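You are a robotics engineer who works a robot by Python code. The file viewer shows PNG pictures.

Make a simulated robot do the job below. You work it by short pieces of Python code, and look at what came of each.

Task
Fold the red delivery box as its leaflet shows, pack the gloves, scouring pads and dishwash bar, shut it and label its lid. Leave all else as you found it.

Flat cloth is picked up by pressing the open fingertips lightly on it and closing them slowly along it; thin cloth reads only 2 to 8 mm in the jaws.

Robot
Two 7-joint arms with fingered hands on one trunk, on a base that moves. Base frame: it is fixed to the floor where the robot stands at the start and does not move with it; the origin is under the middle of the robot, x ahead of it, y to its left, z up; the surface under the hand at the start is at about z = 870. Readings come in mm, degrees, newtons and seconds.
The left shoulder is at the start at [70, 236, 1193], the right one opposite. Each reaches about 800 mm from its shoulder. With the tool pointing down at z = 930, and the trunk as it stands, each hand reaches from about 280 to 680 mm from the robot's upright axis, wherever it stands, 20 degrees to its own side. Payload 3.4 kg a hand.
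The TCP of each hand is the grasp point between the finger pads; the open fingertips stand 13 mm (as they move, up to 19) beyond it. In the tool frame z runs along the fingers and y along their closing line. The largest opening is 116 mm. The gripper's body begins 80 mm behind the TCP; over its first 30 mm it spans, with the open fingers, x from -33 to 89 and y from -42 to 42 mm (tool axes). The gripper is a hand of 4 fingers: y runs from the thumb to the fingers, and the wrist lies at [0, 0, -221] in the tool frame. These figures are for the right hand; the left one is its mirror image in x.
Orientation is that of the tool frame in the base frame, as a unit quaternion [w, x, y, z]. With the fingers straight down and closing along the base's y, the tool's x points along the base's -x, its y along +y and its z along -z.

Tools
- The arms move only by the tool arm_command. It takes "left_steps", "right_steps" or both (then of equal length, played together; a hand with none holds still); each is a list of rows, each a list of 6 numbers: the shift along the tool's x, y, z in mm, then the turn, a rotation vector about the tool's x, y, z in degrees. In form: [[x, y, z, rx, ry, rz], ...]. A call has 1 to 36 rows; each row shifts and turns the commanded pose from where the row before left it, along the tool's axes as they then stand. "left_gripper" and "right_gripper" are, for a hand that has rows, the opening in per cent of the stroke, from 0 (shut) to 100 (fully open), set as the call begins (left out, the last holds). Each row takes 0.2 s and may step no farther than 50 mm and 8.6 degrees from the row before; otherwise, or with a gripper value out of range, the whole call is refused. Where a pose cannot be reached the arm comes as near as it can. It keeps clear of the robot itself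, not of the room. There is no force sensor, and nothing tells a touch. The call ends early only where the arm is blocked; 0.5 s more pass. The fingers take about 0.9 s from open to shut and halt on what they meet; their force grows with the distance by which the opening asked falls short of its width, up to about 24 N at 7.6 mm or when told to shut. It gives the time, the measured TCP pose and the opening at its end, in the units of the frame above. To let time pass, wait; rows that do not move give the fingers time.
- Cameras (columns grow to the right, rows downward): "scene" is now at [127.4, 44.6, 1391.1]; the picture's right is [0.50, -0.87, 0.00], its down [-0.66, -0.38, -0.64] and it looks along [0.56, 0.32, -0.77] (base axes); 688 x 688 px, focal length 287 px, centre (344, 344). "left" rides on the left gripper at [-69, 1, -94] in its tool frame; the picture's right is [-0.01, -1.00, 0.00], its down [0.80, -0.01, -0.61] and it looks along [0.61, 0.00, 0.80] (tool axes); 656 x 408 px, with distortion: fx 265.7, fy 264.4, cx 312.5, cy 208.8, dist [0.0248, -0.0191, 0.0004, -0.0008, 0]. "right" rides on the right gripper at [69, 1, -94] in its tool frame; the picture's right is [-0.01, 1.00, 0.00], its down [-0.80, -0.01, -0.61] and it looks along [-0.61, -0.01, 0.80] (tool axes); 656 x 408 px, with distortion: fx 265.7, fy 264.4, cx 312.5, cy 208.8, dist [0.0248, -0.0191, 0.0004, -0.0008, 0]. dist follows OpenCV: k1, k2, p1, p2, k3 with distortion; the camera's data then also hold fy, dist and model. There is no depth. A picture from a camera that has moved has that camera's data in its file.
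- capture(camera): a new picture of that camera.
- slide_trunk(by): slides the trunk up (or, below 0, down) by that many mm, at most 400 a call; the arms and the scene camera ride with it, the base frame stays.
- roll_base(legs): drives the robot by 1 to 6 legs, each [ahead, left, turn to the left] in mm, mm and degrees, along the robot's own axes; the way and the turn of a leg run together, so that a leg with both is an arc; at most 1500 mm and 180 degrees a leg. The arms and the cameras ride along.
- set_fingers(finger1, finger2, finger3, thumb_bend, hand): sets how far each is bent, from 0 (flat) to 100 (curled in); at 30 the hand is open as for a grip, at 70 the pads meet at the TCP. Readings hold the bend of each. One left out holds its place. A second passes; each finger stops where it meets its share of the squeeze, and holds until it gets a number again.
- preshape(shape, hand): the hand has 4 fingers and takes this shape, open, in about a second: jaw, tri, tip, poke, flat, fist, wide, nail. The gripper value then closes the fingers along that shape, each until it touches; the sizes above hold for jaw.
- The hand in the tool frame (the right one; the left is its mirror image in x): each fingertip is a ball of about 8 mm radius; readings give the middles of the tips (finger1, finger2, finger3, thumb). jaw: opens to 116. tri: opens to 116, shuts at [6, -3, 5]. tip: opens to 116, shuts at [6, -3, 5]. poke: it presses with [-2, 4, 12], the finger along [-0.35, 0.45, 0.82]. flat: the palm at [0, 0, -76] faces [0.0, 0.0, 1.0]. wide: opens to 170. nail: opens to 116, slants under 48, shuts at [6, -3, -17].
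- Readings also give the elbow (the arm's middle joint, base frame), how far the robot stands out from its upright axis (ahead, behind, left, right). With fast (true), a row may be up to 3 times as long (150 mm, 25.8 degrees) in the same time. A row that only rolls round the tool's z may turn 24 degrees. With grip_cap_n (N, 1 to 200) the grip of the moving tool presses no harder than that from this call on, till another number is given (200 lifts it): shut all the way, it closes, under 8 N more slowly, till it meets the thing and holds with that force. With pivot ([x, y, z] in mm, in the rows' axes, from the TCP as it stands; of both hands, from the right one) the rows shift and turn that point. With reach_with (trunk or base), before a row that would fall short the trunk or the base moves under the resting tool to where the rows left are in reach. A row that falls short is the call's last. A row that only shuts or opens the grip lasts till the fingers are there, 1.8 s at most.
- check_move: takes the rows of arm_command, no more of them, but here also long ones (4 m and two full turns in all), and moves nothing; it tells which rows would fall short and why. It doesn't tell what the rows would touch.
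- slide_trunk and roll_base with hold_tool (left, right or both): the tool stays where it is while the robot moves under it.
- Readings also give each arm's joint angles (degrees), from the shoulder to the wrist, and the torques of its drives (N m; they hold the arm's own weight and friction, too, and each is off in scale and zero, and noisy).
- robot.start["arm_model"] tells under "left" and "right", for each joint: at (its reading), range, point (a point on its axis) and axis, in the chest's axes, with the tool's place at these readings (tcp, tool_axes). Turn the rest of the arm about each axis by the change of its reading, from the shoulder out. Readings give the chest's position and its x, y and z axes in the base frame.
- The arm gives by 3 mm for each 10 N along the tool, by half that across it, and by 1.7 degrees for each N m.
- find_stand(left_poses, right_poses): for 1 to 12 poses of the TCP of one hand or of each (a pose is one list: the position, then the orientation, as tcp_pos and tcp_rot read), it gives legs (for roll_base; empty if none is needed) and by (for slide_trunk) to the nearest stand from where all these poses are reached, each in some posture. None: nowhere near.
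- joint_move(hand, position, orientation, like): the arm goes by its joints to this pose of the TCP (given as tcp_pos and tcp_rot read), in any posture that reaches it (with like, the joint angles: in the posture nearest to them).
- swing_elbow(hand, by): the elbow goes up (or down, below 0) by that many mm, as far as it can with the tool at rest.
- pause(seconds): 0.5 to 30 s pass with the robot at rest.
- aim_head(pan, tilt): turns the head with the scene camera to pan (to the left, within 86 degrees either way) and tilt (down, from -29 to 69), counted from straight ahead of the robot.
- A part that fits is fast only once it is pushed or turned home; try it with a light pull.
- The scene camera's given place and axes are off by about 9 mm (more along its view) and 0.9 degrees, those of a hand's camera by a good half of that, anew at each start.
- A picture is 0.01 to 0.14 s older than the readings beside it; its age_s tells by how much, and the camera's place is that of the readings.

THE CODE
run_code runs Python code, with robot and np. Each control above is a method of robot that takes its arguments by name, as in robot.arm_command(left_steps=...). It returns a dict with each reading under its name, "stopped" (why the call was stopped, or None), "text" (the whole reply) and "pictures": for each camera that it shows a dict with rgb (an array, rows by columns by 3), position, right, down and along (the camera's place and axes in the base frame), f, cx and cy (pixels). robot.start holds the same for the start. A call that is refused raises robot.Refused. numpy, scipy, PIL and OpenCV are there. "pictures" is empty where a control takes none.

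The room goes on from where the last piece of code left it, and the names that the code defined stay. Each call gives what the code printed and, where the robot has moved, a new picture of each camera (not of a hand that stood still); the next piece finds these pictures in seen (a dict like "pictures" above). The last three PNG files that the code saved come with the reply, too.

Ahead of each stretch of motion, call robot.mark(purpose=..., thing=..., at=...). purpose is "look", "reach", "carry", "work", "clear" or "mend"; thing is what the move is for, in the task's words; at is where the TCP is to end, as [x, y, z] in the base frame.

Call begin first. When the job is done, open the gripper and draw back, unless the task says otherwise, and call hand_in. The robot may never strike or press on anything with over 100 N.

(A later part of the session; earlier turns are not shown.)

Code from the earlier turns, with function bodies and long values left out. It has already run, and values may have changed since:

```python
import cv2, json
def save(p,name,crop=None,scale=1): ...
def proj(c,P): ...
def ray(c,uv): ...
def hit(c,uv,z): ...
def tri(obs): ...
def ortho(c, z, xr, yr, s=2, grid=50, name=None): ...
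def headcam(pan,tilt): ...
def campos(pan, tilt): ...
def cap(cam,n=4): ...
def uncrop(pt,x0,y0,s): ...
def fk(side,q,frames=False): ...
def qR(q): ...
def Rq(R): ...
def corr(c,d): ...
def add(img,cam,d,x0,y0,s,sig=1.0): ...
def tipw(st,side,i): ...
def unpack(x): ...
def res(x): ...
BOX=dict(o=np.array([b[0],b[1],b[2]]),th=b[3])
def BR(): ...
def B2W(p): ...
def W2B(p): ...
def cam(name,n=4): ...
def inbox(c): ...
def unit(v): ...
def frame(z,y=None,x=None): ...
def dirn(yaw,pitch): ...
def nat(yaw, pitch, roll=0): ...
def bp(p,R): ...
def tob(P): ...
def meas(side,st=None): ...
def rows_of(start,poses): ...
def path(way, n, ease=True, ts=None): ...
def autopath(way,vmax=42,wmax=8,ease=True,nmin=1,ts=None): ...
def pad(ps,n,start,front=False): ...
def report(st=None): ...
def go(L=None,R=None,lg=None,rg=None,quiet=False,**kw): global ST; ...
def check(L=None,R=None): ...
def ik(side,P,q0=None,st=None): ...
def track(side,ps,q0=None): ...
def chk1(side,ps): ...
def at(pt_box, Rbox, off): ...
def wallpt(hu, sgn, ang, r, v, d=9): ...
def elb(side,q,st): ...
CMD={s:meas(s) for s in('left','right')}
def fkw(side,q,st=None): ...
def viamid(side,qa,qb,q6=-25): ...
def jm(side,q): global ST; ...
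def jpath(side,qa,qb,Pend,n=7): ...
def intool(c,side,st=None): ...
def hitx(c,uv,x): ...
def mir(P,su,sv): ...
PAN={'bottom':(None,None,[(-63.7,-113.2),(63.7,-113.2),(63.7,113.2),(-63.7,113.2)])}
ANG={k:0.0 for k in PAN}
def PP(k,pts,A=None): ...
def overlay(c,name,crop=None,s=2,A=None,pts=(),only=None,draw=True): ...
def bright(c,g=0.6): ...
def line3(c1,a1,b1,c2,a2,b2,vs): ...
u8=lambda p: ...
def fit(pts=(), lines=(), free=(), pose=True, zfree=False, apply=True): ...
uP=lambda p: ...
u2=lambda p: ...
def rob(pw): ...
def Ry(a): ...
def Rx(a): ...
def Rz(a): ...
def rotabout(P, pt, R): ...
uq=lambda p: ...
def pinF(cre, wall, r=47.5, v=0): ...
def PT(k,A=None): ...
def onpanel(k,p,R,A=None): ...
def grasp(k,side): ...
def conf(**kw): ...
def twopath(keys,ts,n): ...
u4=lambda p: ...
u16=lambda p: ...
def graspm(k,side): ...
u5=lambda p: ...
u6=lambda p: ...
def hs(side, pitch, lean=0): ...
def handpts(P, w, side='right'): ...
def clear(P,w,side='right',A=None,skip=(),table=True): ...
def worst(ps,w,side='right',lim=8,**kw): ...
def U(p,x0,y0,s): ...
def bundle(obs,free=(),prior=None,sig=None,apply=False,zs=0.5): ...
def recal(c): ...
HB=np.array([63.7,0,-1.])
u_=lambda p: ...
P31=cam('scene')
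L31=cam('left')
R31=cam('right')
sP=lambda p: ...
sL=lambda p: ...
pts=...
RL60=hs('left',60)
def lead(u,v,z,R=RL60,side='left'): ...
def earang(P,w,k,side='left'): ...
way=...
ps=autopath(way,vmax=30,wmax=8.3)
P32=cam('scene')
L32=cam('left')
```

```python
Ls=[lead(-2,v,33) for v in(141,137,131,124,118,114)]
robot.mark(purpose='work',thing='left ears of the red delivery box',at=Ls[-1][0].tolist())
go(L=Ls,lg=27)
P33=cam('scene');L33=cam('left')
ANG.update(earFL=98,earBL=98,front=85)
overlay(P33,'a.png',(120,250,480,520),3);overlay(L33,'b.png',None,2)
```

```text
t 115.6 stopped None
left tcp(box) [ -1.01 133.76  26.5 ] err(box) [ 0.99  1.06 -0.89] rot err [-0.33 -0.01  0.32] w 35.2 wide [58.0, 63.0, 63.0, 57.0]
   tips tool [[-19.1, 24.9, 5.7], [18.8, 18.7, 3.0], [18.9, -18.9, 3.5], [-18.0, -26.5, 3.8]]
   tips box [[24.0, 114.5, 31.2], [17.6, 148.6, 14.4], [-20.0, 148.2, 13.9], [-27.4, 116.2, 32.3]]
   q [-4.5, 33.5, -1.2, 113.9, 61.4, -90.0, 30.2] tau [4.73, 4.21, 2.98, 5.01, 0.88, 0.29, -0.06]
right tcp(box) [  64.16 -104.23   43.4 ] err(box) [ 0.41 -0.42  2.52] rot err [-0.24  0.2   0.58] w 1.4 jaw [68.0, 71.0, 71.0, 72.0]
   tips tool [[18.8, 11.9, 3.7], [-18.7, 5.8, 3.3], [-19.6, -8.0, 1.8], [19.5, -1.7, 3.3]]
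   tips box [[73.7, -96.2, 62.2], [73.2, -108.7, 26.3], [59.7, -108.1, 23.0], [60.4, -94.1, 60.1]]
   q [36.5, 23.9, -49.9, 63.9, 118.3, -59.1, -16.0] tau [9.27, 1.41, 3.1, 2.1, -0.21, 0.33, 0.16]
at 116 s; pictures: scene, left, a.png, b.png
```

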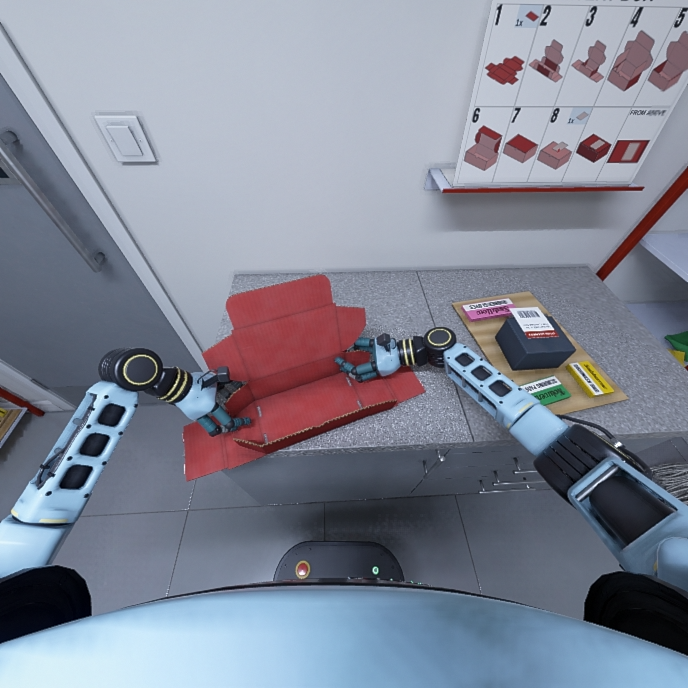

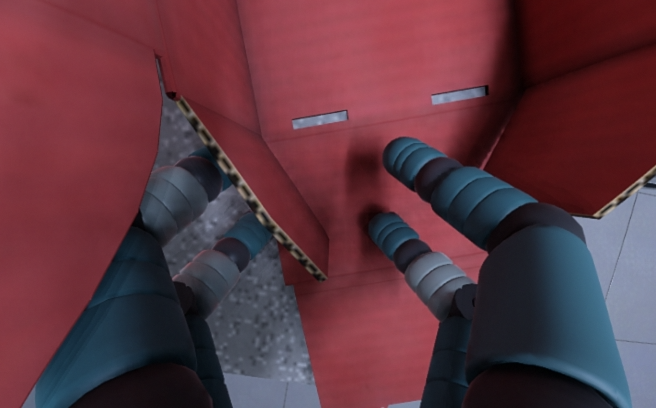

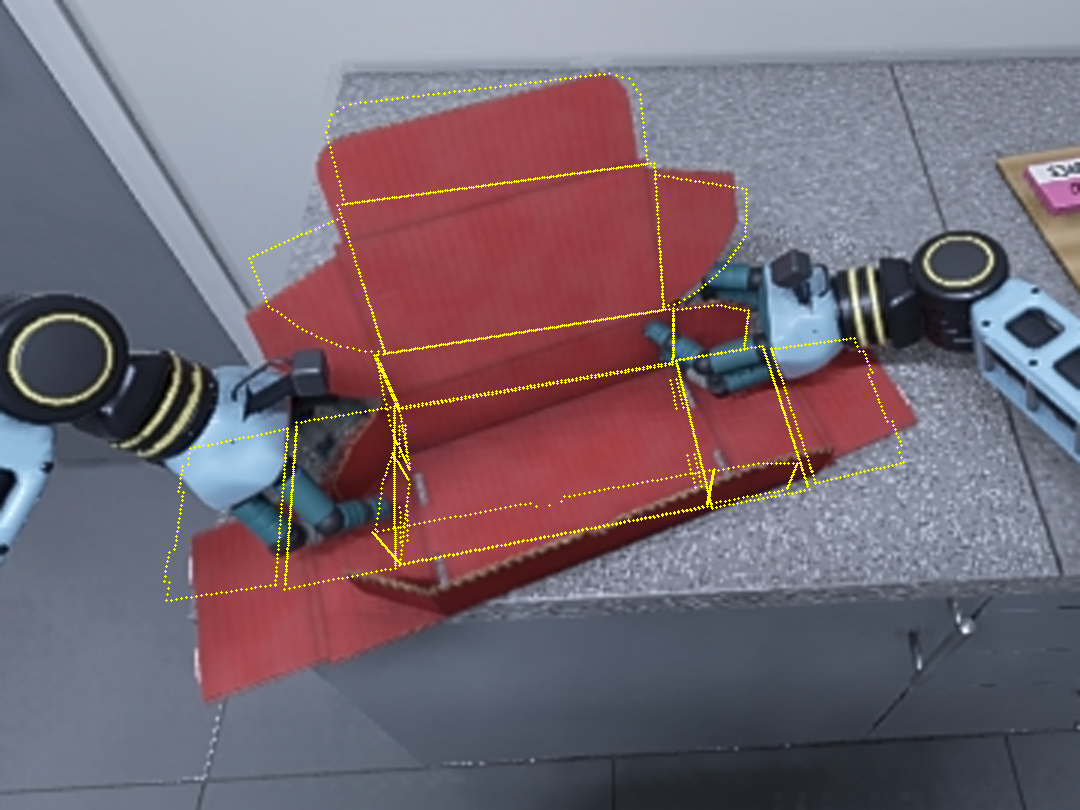

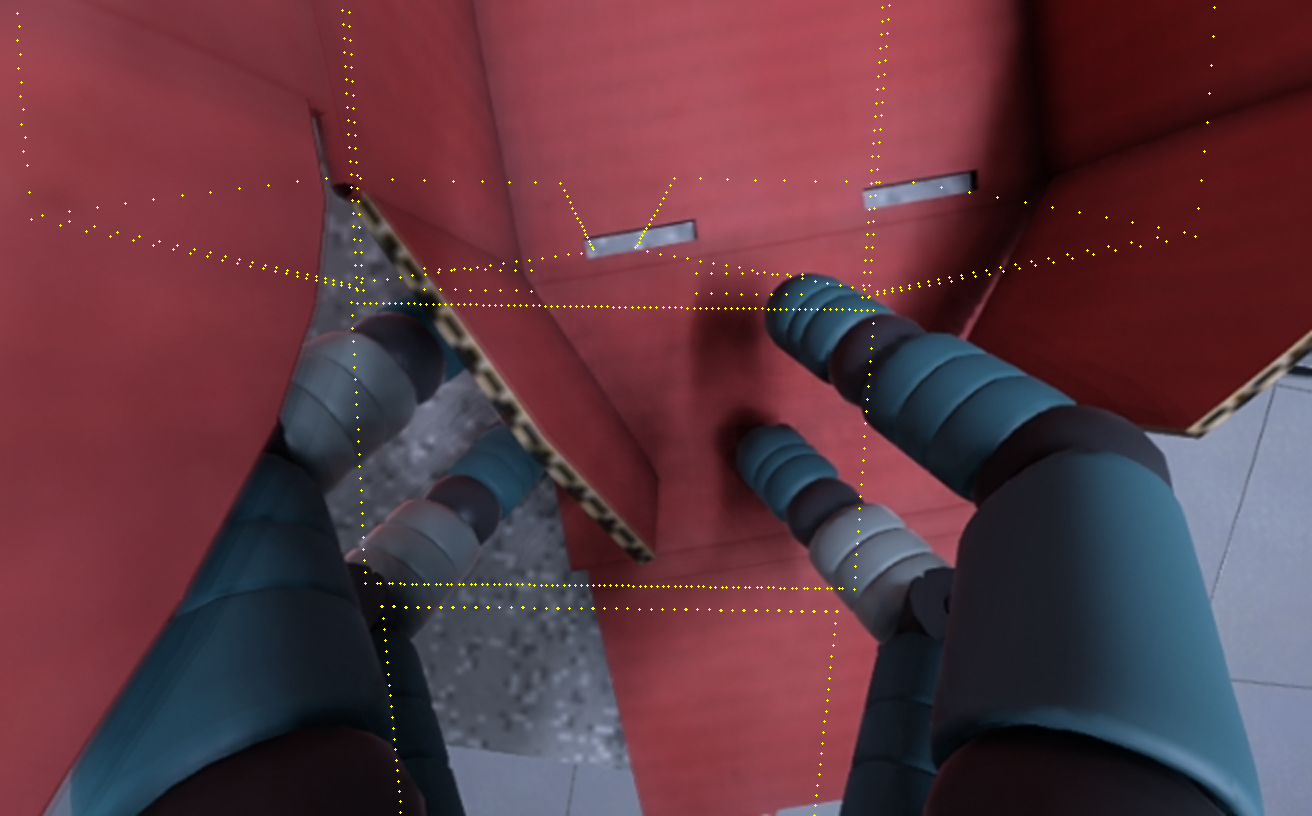

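```python
R33=cam('right')
sQ=lambda p:uncrop(p,120,250,3)
pts=[(P33,'inL',(-58,264.4),sQ((203,702))),(P33,'inR',(-58,-264.4),sQ((916,421))),(P33,'inL',(58,264.4),sQ((192,537))),(P33,'wingR',(232,-166),sQ((734,171))),
(L33,'bottom',(47,107),u_((586,249))),(L33,'bottom',(20.6,107),u_((696,230))),(L33,'bottom',(-20.6,107),u_((863,199))),(L33,'bottom',(-47,107),u_((976,180))),(L33,'outL',(65.3,187),u_((573,571))),
(L33,'earBL',(119.5,170),u_((654,556))),(L33,'earBL',(70,170),u_((657,478))),(L33,'earFL',(-119.5,170),u_((1188,428)))]
BOX['th']+=10;BOX['o']=BOX['o']+BR()@np.array([-18,-10,0]);ANG.update(earFL=40,earBL=25,front=82)
fit(pts=pts,free=['back','earFL','earBL'],zfree=False)
overlay(P33,'a.png',(120,250,480,520),3);overlay(L33,'b.png',None,2);overlay(R33,'c.png',None,2);report();print(rob(BOX['o']))
print({k:round(v,1) for k,v in clear(CMD['left'],35,'left').items() if v<15})
print({n:[j['range'] for j in robot.start['arm_model'][n]['joints']] if 'joints' in robot.start['arm_model'][n] else robot.start['arm_model'][n].keys() for n in('left','right')})
```

```text
shift(box) [-4.46 -0.7   0.  ] turn 0.82 {'back': np.float64(86.0), 'earFL': np.float64(35.4), 'earBL': np.float64(22.2)}
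 res [-1.1 -0.9 -0.6  0.5 -1.2 -0.7 -0.9  1.7  2.1  0.5 -0.3  0.3 -0.4  0.4 -2.8 -0.   2.3 -2.8 -0.1 -0.1 -0.1 -0.4  0.2 -0.3]
{'o': array([520.98, 422.49, 870.  ]), 'th': np.float64(9.246046255939348)}
t 115.6 stopped None
left tcp(box) [ 46.73 141.95  26.5 ] err(box) [ 1.17  0.85 -0.89] rot err [-0.33  0.06  0.32] w 35.2 wide [58.0, 63.0, 63.0, 57.0]
   tips tool [[-19.1, 24.9, 5.7], [18.8, 18.7, 3.0], [18.9, -18.9, 3.5], [-18.0, -26.5, 3.8]]
   tips box [[67.7, 118.4, 31.2], [67.8, 153.0, 14.4], [30.8, 159.7, 13.9], [17.5, 129.6, 32.3]]
   q [-4.5, 33.5, -1.2, 113.9, 61.4, -90.0, 30.2] tau [4.73, 4.21, 2.98, 5.01, 0.88, 0.29, -0.06]
right tcp(box) [  66.06 -104.05   43.4 ] err(box) [ 0.32 -0.49  2.52] rot err [-0.2   0.24  0.58] w 1.4 jaw [68.0, 71.0, 71.0, 72.0]
   tips tool [[18.8, 11.9, 3.7], [-18.7, 5.8, 3.3], [-19.6, -8.0, 1.8], [19.5, -1.7, 3.3]]
   tips box [[76.9, -97.9, 62.2], [74.1, -110.1, 26.3], [61.0, -107.1, 23.0], [64.3, -93.4, 60.1]]
   q [36.5, 23.9, -49.9, 63.9, 118.3, -59.1, -16.0] tau [9.27, 1.41, 3.1, 2.1, -0.21, 0.33, 0.16]
[413.44  70.31 870.  ]
{'table': 7.6, 'back': -0.3, 'earBL': -5.2, 'wingL': -9.1, 'outL': 5.6}
{'left': dict_keys(['at', 'range', 'point', 'axis', 'slides', 'tcp', 'tool_axes']), 'right': dict_keys(['at', 'range', 'point', 'axis', 'slides', 'tcp', 'tool_axes'])}
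at 116 s; pictures: a.png, b.png, c.png
```

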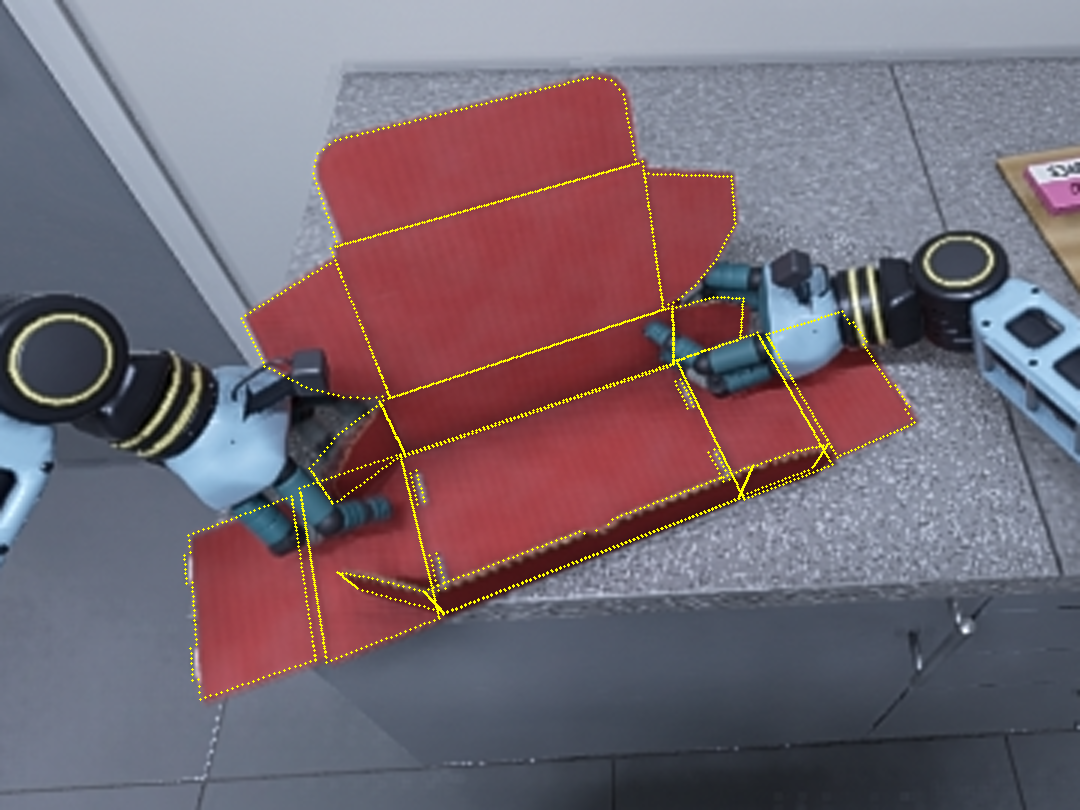

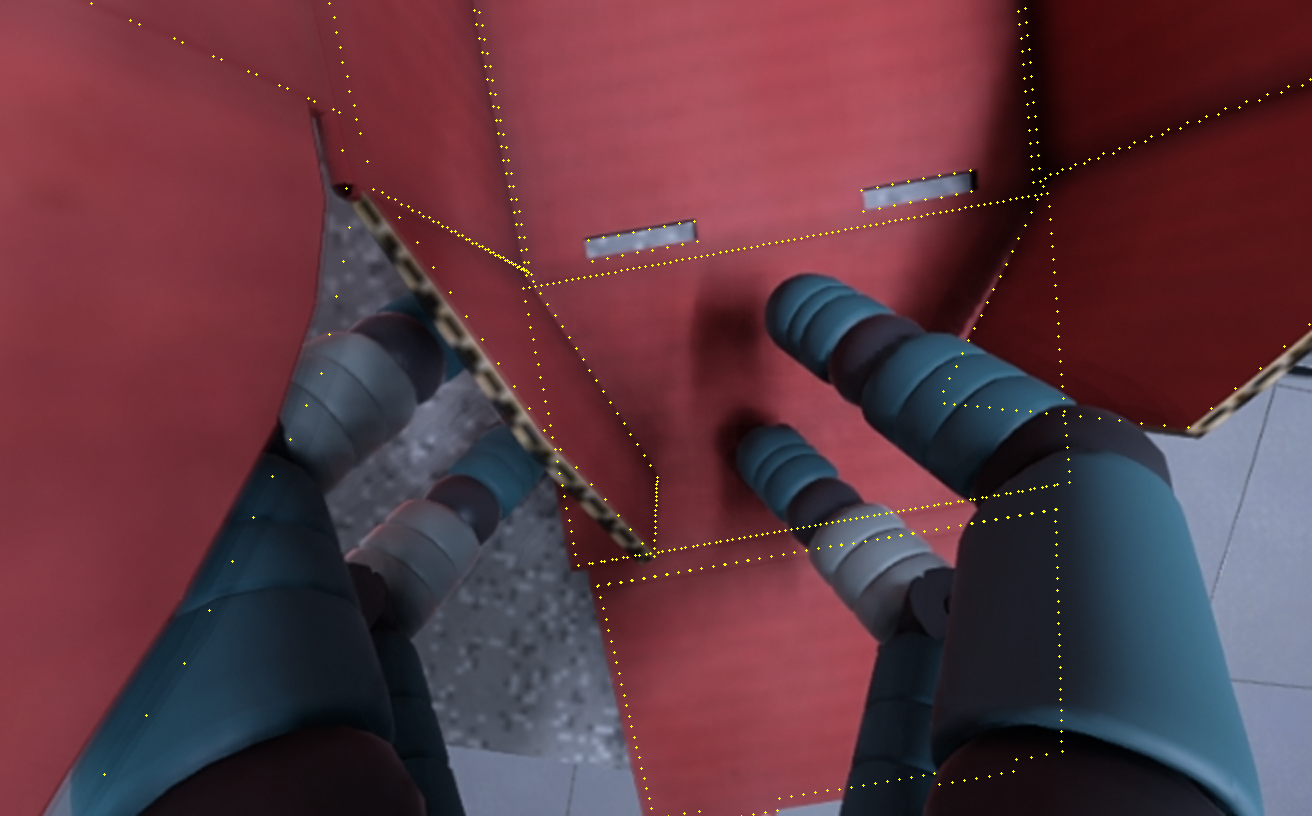

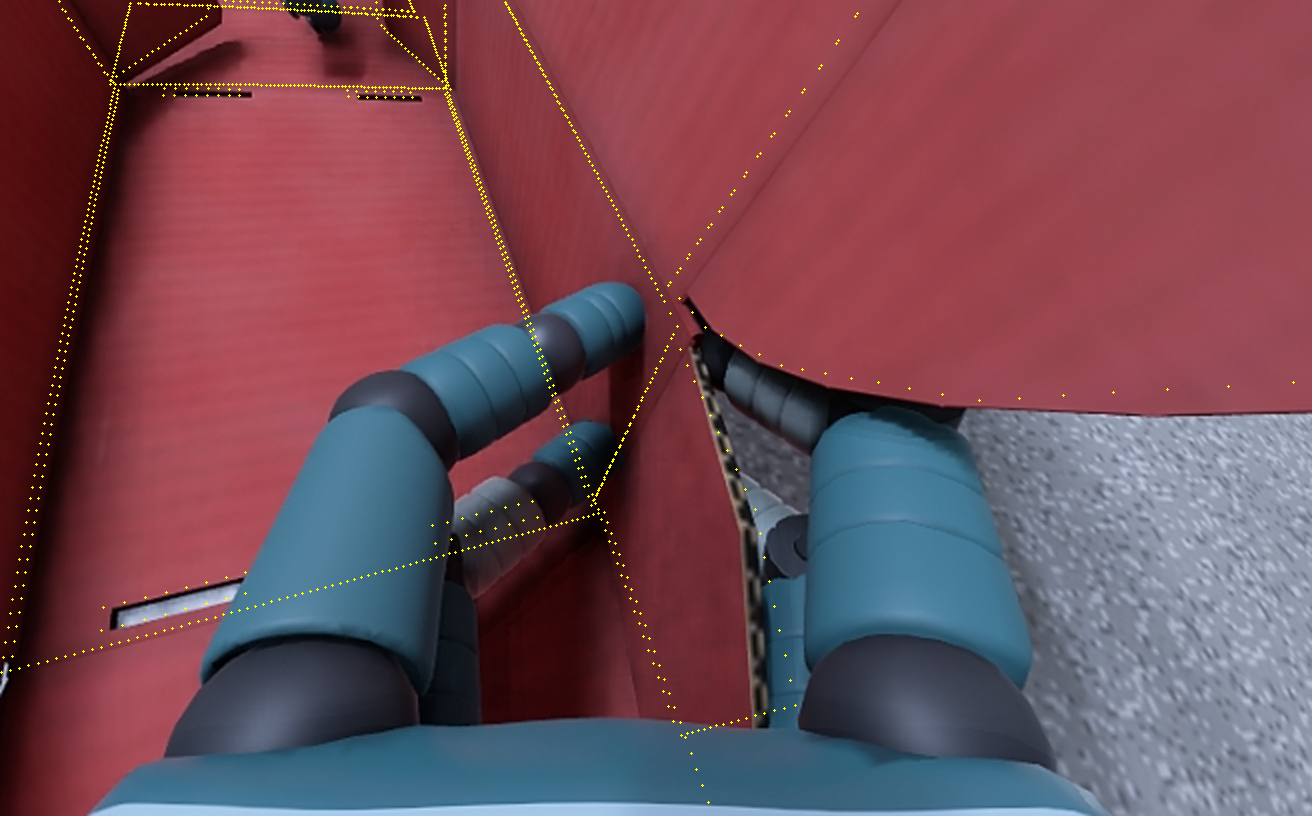

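```python
print({n:robot.start['arm_model'][n]['range'] for n in('left','right')})
ANG.update(front=82,back=87,earFL=36,earBL=22)
PIV=np.array([67.,-102,0]);BOX0=dict(o=BOX['o'].copy(),th=BOX['th'])
def turned(p,R,d): return bp(*rotabout((np.array(p,float),R),PIV,Rz(d)))
RL20=hs('left',20)
way=[CMD['left'],turned([55,153,36],Rz(-9)@hs('left',40),0),turned([76,151,41],Rz(-4)@hs('left',22),-3),turned([82,148,41],RL20,-11),turned([83,148,41],RL20,-19.2)]
psL=autopath(way,vmax=24,wmax=8)
worst(psL[:5],[50,68,68,68,68],'left',lim=9);print(len(psL),chk1('left',psL));print(track('left',psL)[[0,len(psL)//2,-1]].round(0))
```

```text
{'left': [[-66.0, 170.0], [-23.0, 147.0], [-147.0, 147.0], [2.0, 144.0], [-164.0, 164.0], [-115.0, 115.0], [-172.0, 172.0]], 'right': [[-66.0, 170.0], [-23.0, 147.0], [-147.0, 147.0], [2.0, 144.0], [-164.0, 164.0], [-115.0, 115.0], [-172.0, 172.0]]}
0 [ 46. 142.  28.] {'table': 8, 'back': 3, 'earBL': 2, 'wingL': -7, 'outL': 6}
1 [ 47. 145.  30.] {'table': 9, 'wingL': -1, 'outL': 7}
2 [ 48. 148.  31.] {'wingL': 6, 'outL': 8}
3 [ 50. 150.  33.] {'outL': 8}
4 [ 52. 152.  34.] {}
16 every row is in reach
[[ -3.  48. -10. 113.  73. -77.  34.   0.]
 [ -9.  46.  -1.  96. 106. -70.   5.   0.]
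 [ 36.  36. -27.  41. 115. -92. -19.   0.]]
at 116 s; pictures: scene
```

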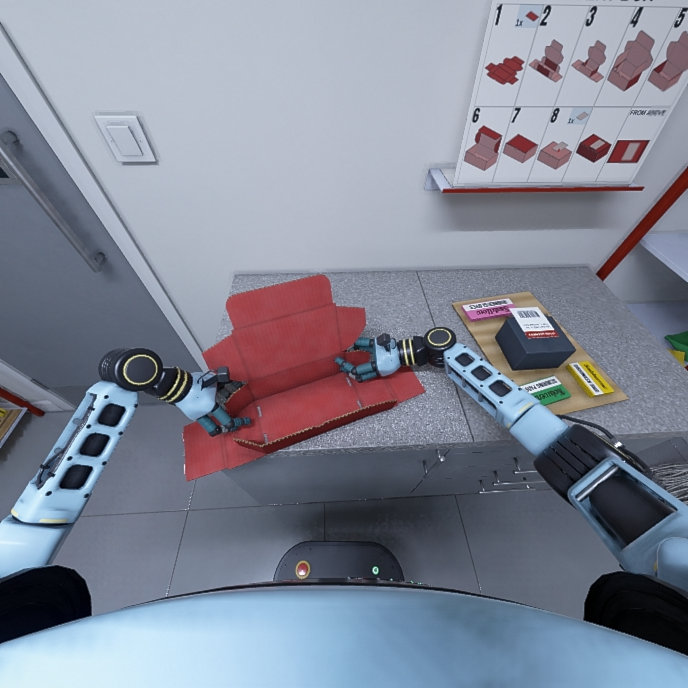

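```python
robot.mark(purpose='mend',thing='red delivery box',at=psL[-1][0].tolist())
go(L=psL,lg=40,quiet=True)
pv=B2W(PIV);Rt=Rz(-17);BOX['o']=pv+Rt@(BOX['o']-pv);BOX['th']-=17
report()
P34=cam('scene');L34=cam('left');R34=cam('right')
overlay(P34,'a.png',(120,250,480,520),3);overlay(L34,'b.png',None,2);overlay(R34,'c.png',None,2)
```

```text
t 119.8 stopped None
left tcp(box) [ 93.16 148.34  41.2 ] err(box) [0.58 1.14 0.2 ] rot err [-0.22  0.03 -0.18] w 68.1 wide [46.0, 47.0, 46.0, 47.0]
   tips tool [[-19.1, 43.2, 5.6], [18.8, 42.2, 5.1], [19.1, -41.9, 4.4], [-17.6, -42.1, 4.8]]
   tips box [[135.8, 134.8, 57.3], [135.4, 148.2, 21.8], [51.4, 152.4, 21.8], [50.7, 139.6, 56.2]]
   q [32.9, 26.0, -0.2, 42.0, 89.3, -100.4, -16.4] tau [10.68, 4.53, 1.81, 4.52, 0.82, -0.07, 0.0]
right tcp(box) [  67.61 -105.02   43.4 ] err(box) [ 1.37 -1.15  2.52] rot err [-0.18  0.18  0.29] w 1.1 jaw [69.0, 72.0, 70.0, 70.0]
   tips tool [[19.0, 9.7, 3.1], [-19.4, 4.1, 2.7], [-18.5, -9.0, 3.0], [18.1, -2.2, 3.0]]
   tips box [[74.0, -96.4, 62.1], [75.5, -109.2, 25.5], [62.6, -107.8, 23.4], [62.6, -96.1, 58.8]]
   q [36.1, 24.1, -49.8, 64.6, 118.3, -58.4, -15.7] tau [8.24, 1.58, 2.53, 2.03, -0.36, -0.2, 0.0]
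at 120 s; pictures: scene, left, a.png, b.png, c.png
```

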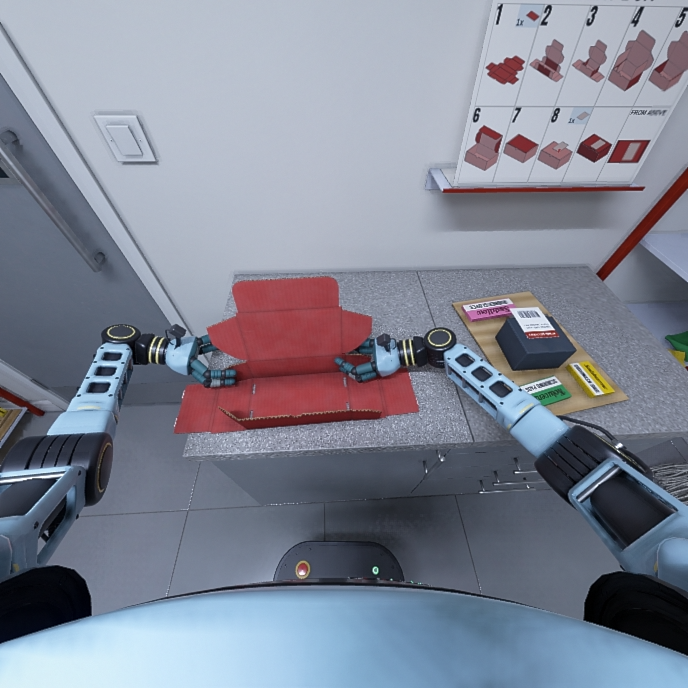

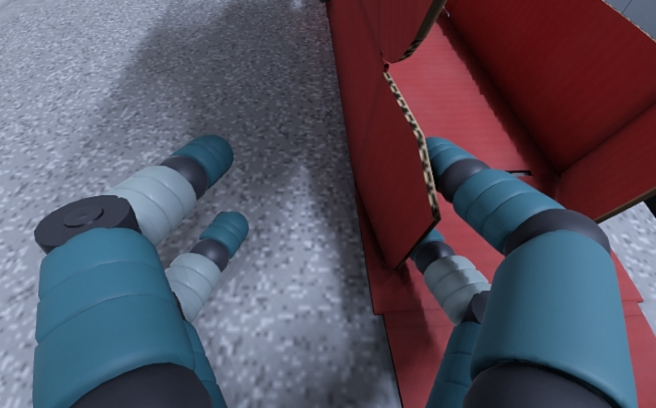

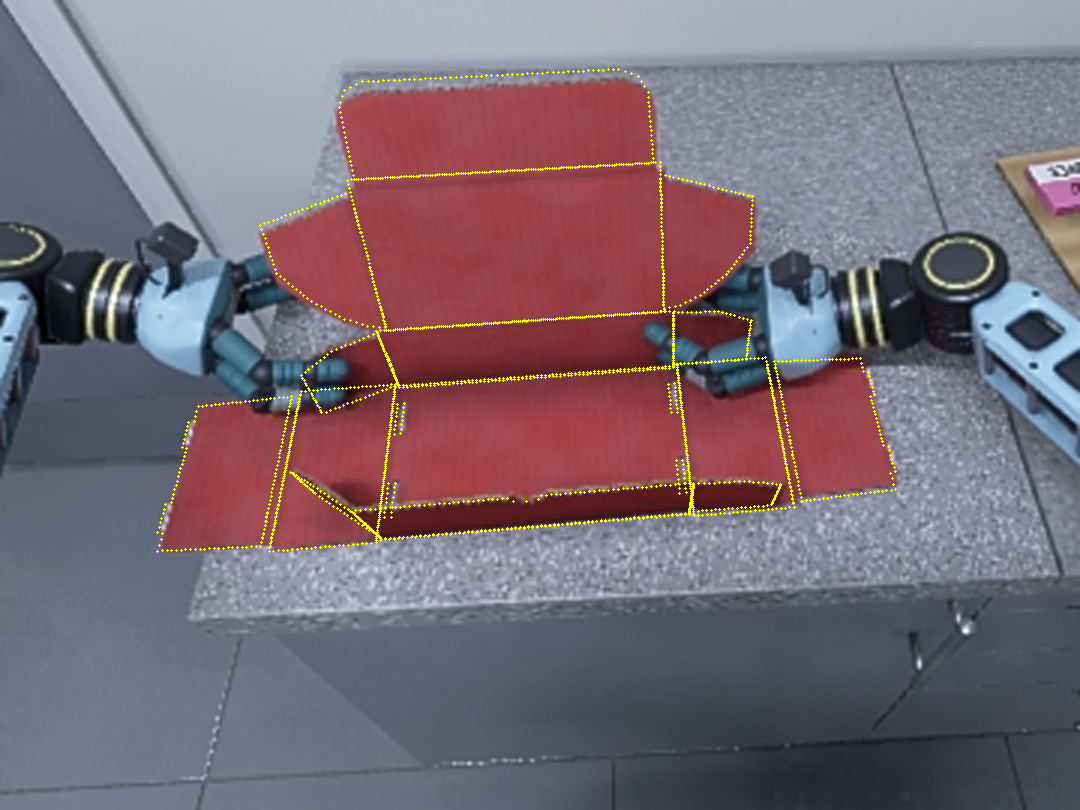

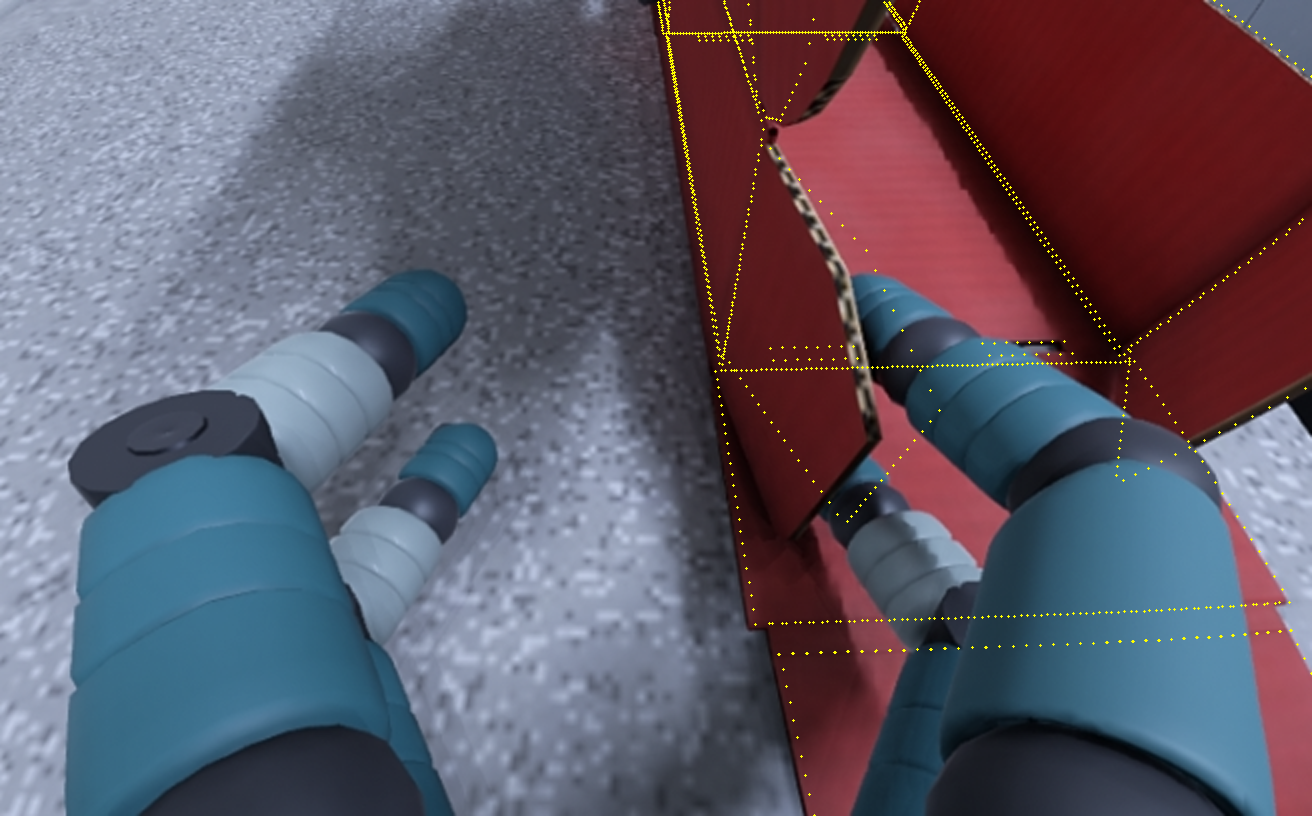

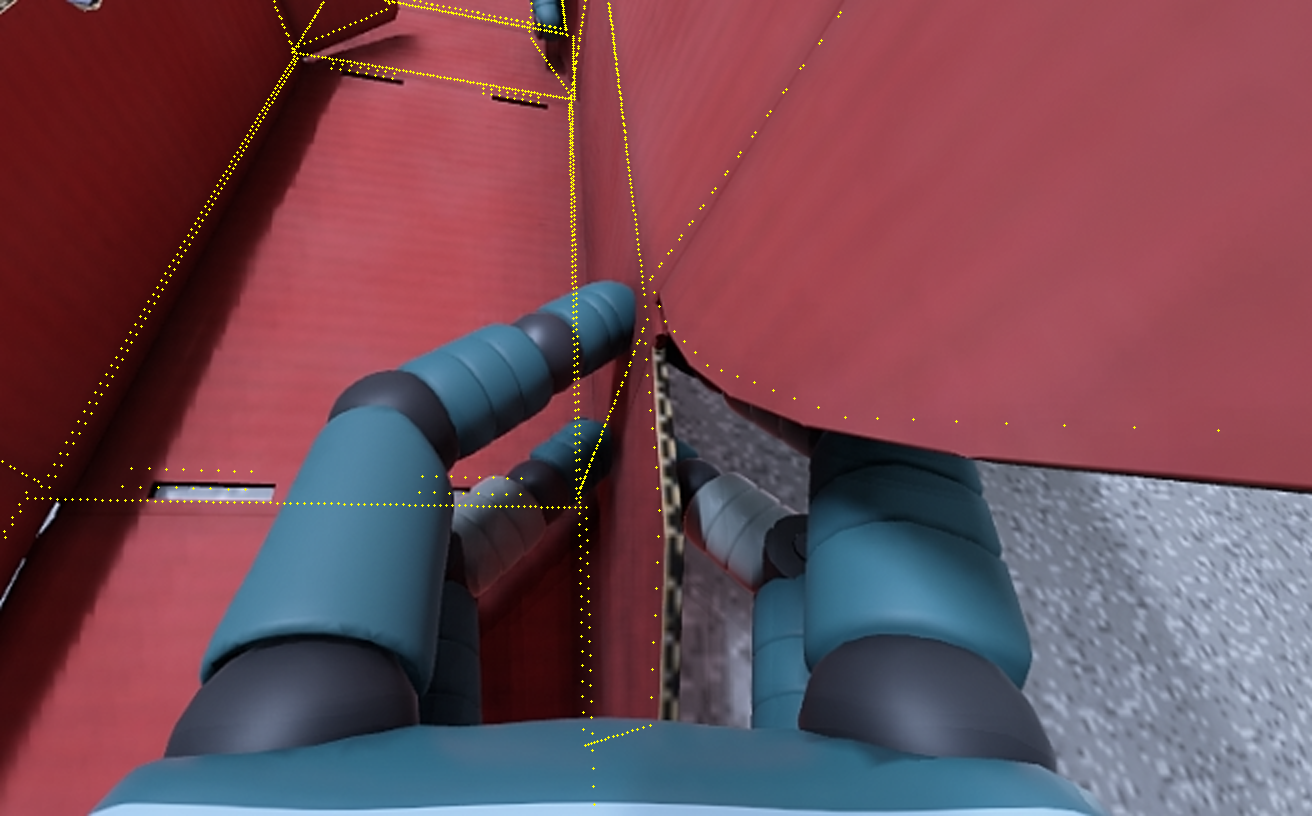

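```python
BOX['o']=BOX['o']+BR()@np.array([1.5,0.5,0]);ANG.update(back=62,earBL=20,front=82)
PR=tob(CMD['right'])
r1=[bp(*rotabout(PR,HB,Ry(a))) for a in(5,13,20,25)]
Pb=tob(r1[-1]);print(Pb[0])
RF=hs('right',78,-8)
Gf=np.array([-63.7-49*np.cos(np.radians(82)),0,48.])
way=[r1[-1],bp(Pb[0]+[3,-45,4],Pb[1]),bp([72,-192,56],hs('right',22,12)),bp([15,-190,92],hs('right',40,4)),bp([-62,-110,100],hs('right',62,-6)),bp([-74,-25,76],RF),bp(Gf,RF)]
r2=autopath(way,vmax=40,wmax=8.3)
worst(r2,72,'right',lim=9);print(chk1('right',r1+r2));print(track('right',r1+r2)[::3].round(0))
```

```text
[  82.35 -104.37   36.51]
0 [  84. -119.   37.] {'table': 2}
1 [  85. -146.   40.] {'table': 5}
2 [  79. -184.   50.] {}
3 [  63. -193.   63.] {}
4 [  45. -193.   77.] {}
5 [  26. -192.   88.] {}
6 [   8. -188.   93.] {}
7 [ -16. -174.   96.] {}
8 [ -40. -151.   99.] {}
9 [ -58. -124.  100.] {}
10 [-64. -96.  99.] {}
11 [-69. -61.  91.] {}
12 [-74. -28.  78.] {}
13 [-73.  -9.  60.] {}
14 [-71.   0.  48.] {}
every row is in reach
[[ 35.  19. -42.  60. 110. -65. -10.   0.]
 [ 44.  10. -39.  40. 106. -77.   2.   0.]
 [ 47.  17. -39.  36. 109. -87.  -2.   0.]
 [ 41.  37. -47.  80. 105. -76.  18.   0.]
 [ 46.  47. -61. 111.  85. -66.  45.   0.]
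 [ 65.  28. -84. 115.  65. -74.  78.   0.]
 [ 69.  11. -94. 101.  61. -74.  86.   0.]]
at 120 s; pictures: scene
```

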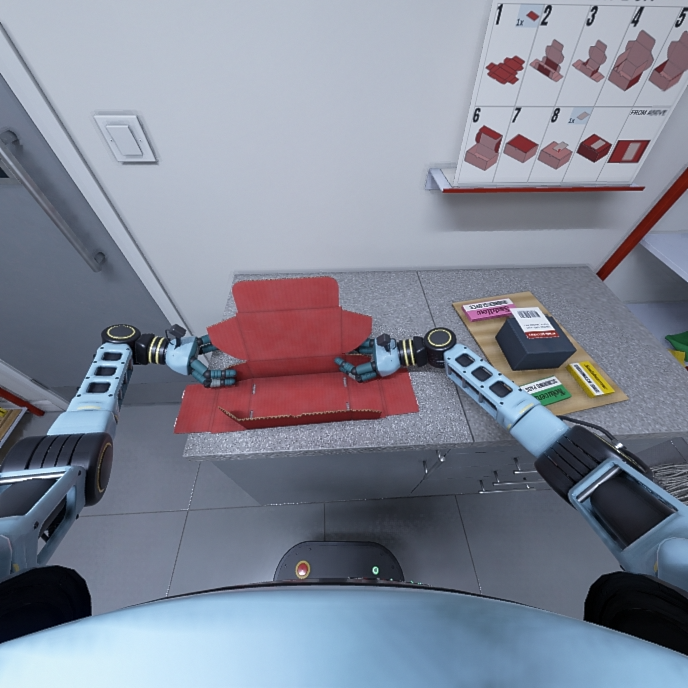

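```python
r1=[bp(*rotabout((PR[0]+[0,0,dz],PR[1]),HB,Ry(a))) for a,dz in((5,1),(13,1.5),(20,2),(24,2))]
Pb=tob(r1[-1])
robot.mark(purpose='clear',thing='back wall of the red delivery box',at=r1[-1][0].tolist())
go(R=r1,quiet=True)
way=[r1[-1],bp(Pb[0]+[2,-45,5],Pb[1]),bp([72,-192,56],hs('right',22,12)),bp([15,-190,92],hs('right',40,4)),bp([-62,-110,100],hs('right',62,-6)),bp([-74,-25,76],RF),bp(Gf,RF)]
r2=autopath(way,vmax=40,wmax=8.3)
robot.mark(purpose='reach',thing='front wall of the red delivery box',at=r2[-1][0].tolist())
go(R=[r1[-1]]+r2,rg=54)
P35=cam('scene');L35=cam('left');R35=cam('right')
overlay(P35,'a.png',(120,250,480,520),3);overlay(L35,'b.png',None,2);overlay(R35,'c.png',None,2)
```

```text
t 125.9 stopped None
left tcp(box) [ 91.82 148.17  40.3 ] err(box) [ 0.74  1.47 -0.7 ] rot err [-0.22  0.03 -0.18] w 68.1 wide [46.0, 47.0, 47.0, 47.0]
   tips tool [[-19.1, 43.2, 5.6], [18.8, 42.2, 5.1], [19.1, -41.9, 4.4], [-17.6, -42.1, 4.8]]
   tips box [[134.5, 134.7, 56.4], [134.0, 148.0, 20.9], [50.0, 152.2, 20.9], [49.3, 139.5, 55.3]]
   q [32.7, 26.0, -0.2, 42.5, 89.3, -100.3, -16.1] tau [10.51, 5.0, 1.99, 4.08, 0.85, -0.27, -0.04]
right tcp(box) [-68.25   0.72  48.3 ] err(box) [2.27 0.72 0.3 ] rot err [ 0.04  0.1  -0.18] w 62.1 jaw [49.0, 49.0, 49.0, 48.0]
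   tips tool [[19.1, 39.3, 4.8], [-18.8, 39.5, 4.7], [-19.1, -39.9, 3.9], [18.6, -38.8, 4.7]]
   tips box [[-29.2, 20.3, 53.0], [-28.0, -16.8, 45.3], [-106.8, -17.0, 35.1], [-106.5, 20.0, 42.3]]
   q [59.2, 11.0, -85.0, 101.6, 53.9, -81.4, 81.6] tau [9.76, -1.4, 6.21, 2.75, -0.11, 0.13, 0.04]
at 126 s; pictures: scene, right, a.png, b.png, c.png
```

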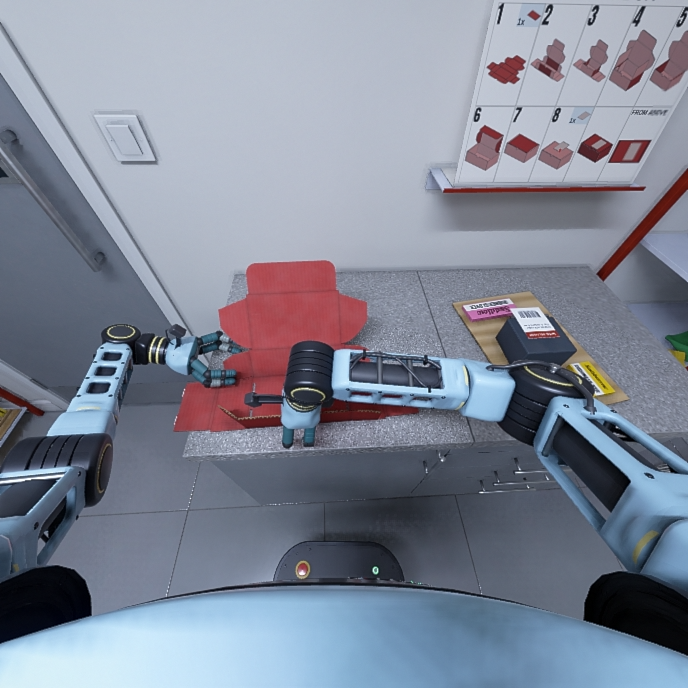

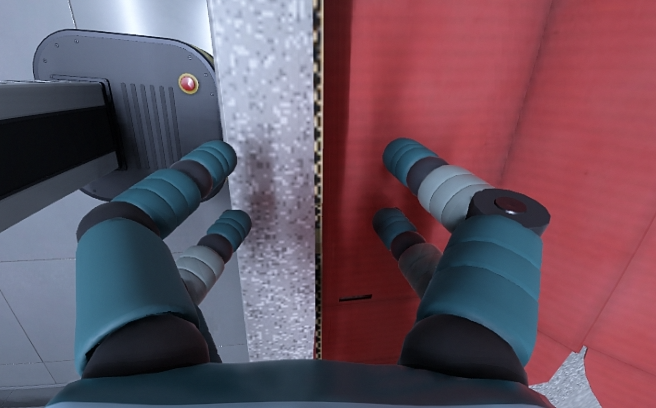

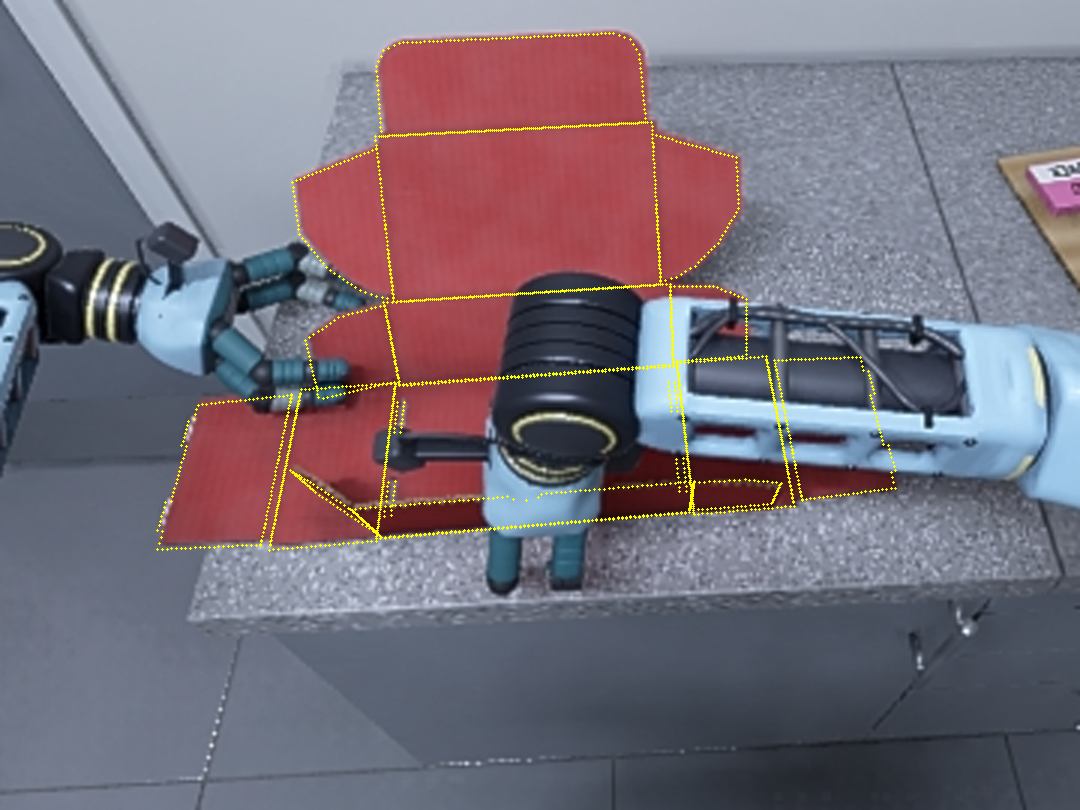

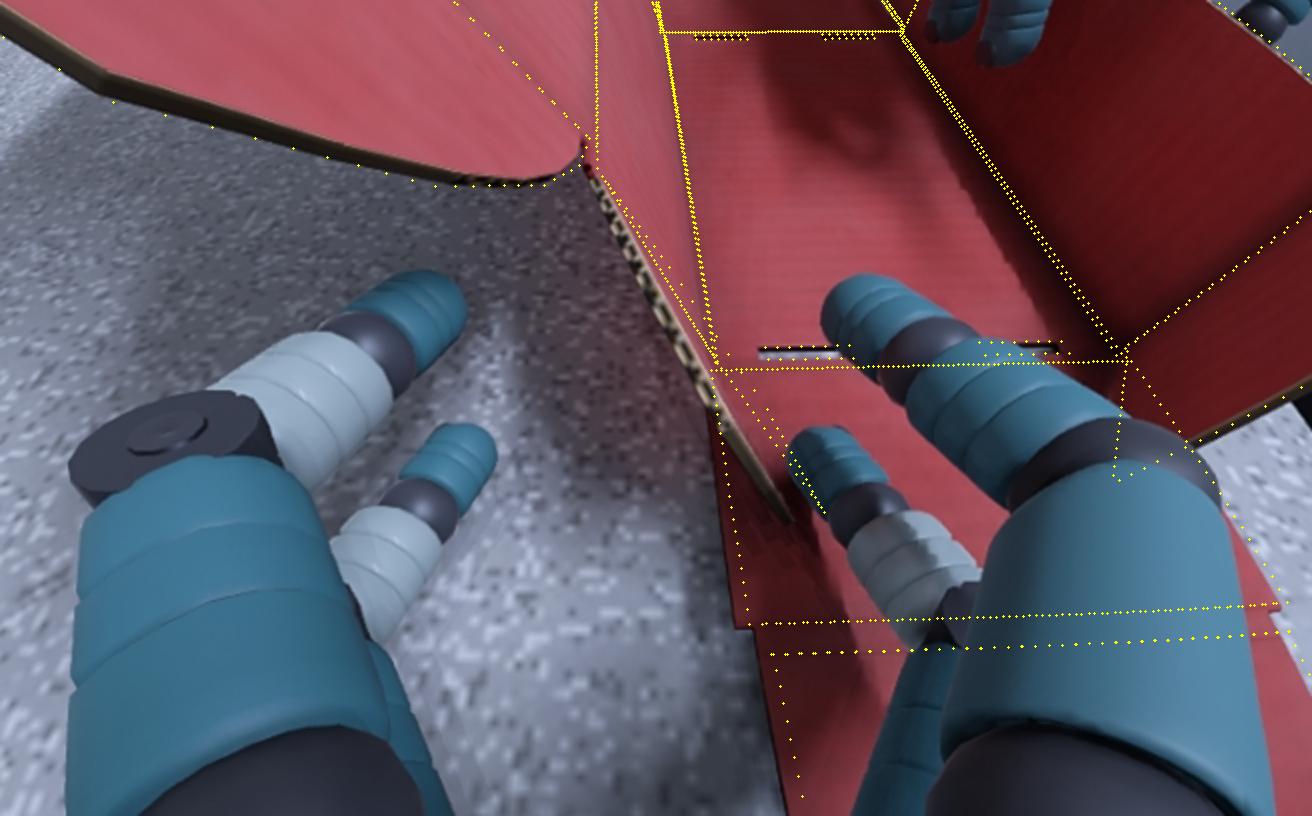

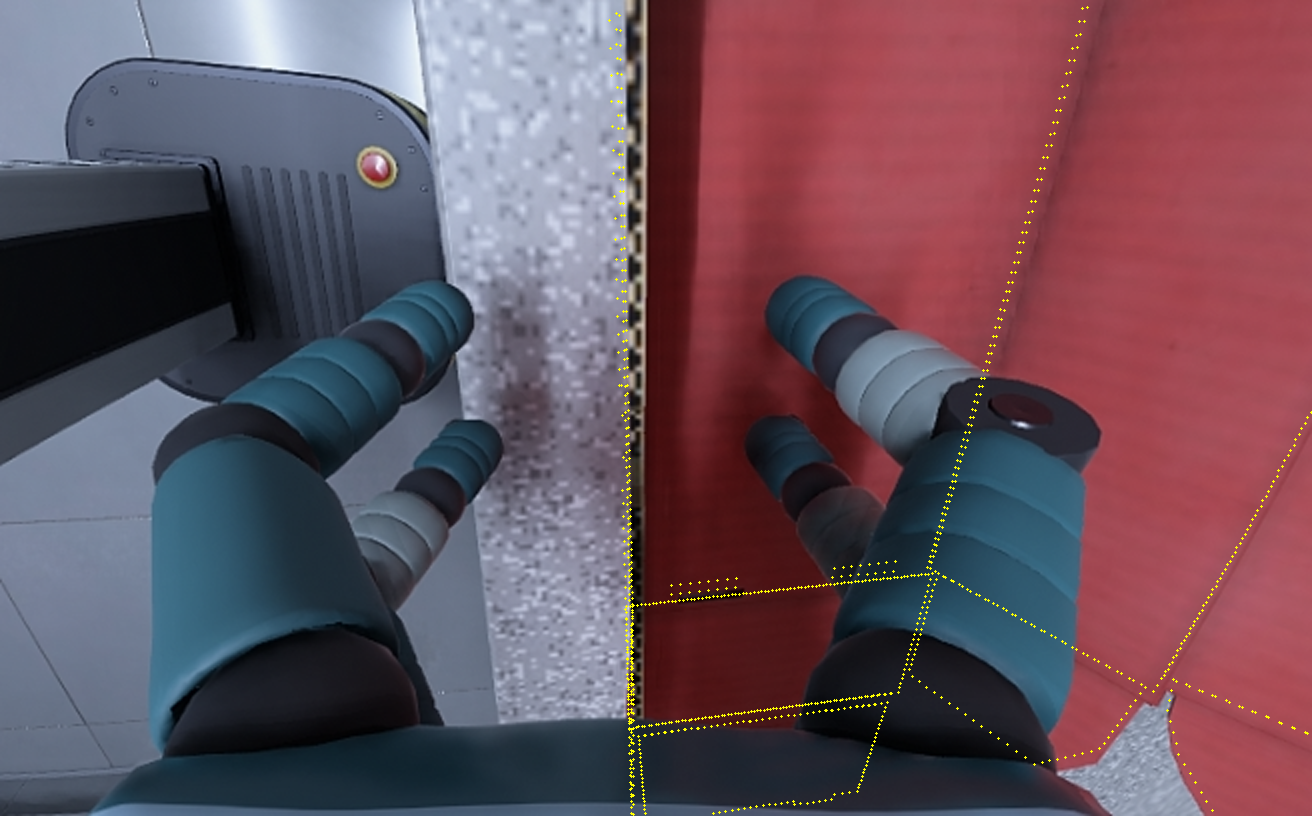

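```python
BOX['o']=BOX['o']+BR()@np.array([3,0.5,0]);ANG.update(back=62,earBL=14)
def wpt(sgn,ang,d,r,v):
    a=np.radians(ang);return np.array([sgn*(63.7-d*np.sin(a)+r*np.cos(a)),v,d*np.cos(a)+r*np.sin(a)-1])
cc=22
def swB(d,v,ang=62,r=40,pitch=8,lean=25): return at(wpt(1,ang,d,r,v),hs('left',pitch,lean),[0,cc,5])
def swF(d,v,ang=82,r=39,pitch=8,lean=-8): return at(wpt(-1,ang,d,r,v),hs('left',pitch,lean),[0,-cc,5])
S0=swB(-6,146,r=43,pitch=14,lean=14)
keyB=[S0,swB(14,145,64,42,11,20),swB(28,138,64),swB(34,122,62),swB(34,104,58),swB(34,88,56)]
for P,ang in zip(keyB,(62,64,64,62,58,56)):
    ANG['back']=ang
    print(tob(P)[0].round(),earang(P,2*cc-16,'earBL'),{k:round(x) for k,x in clear(P,2*cc-16,'left',skip=('earBL',)).items() if x<9})
ANG.update(back=62,earBL=74)
keyF=[swF(40,182,r=44),swF(10,180),swF(4,150),swF(18,146),swF(30,136),swF(34,120),swF(34,104),swF(34,87)]
for P in keyF: print(tob(P)[0].round(),earang(P,2*cc-16,'earFL'),earang(P,2*cc-16,'earBL'),{k:round(x) for k,x in clear(P,2*cc-16,'left',skip=('earFL',)).items() if x<9})
ANG.update(earBL=14)
print(track('left',keyB+keyF).round(0))
```

```text
[ 68. 151.  41.] (62, 0, [114.0, 161.0]) {}
[ 49. 150.  51.] (65, 0, [120.0, 177.0]) {}
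[ 36. 143.  57.] (61, 10, [123.0, 147.0]) {}
[ 33. 127.  60.] (89, 10, [122.0, 145.0]) {}
[ 36. 109.  61.] (117, 10, [122.0, 146.0]) {}
[38. 93. 61.] (136, 30, [85.0, 145.0]) {}
[ -9. 187.  52.] None None {}
[-38. 185.  43.] None None {}
[-43. 155.  42.] (60, 10, [-122.0, 170.0]) None {}
[-30. 151.  44.] (42, 0, [-122.0, 147.0]) None {}
[-18. 141.  46.] (65, 0, [-122.0, 147.0]) None {'earBL': 7}
[-14. 125.  46.] (92, 0, [-122.0, 144.0]) (85, 30, [66.0, 172.0]) {'earBL': -4}
[-14. 109.  46.] (119, 0, [-122.0, 144.0]) (100, 30, [66.0, 171.0]) {'earBL': -10}
[-14.  92.  46.] (139, 0, [-122.0, 152.0]) (114, 30, [66.0, 174.0]) {'front': 8, 'earBL': -8}
[[ 33.  33. -18.  38. 112. -98.  -7.   0.]
 [ 27.  37. -21.  47. 121. -96.   0.   0.]
 [ 22.  38. -19.  52. 125. -95.   6.   0.]
 [ 19.  37. -18.  58. 124. -92.   9.   0.]
 [ 19.  35. -17.  59. 122. -91.  10.   0.]
 [ 19.  34. -17.  61. 121. -89.  11.   0.]
 [  5.  42.  -6.  65. 125. -94. -26.   0.]
 [ -3.  43.  -3.  70. 126. -92. -28.   0.]
 [ -6.  40.  -2.  77. 124. -88. -25.   0.]
 [ -3.  39.  -3.  74. 123. -89. -24.   0.]
 [  0.  38.  -4.  73. 122. -88. -23.   0.]
 [  1.  37.  -5.  75. 121. -86. -22.   0.]
 [  1.  35.  -5.  77. 119. -85. -21.   0.]
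 [  0.  33.  -6.  79. 118. -83. -20.   0.]]
at 126 s; pictures: none, as the robot has not moved
```

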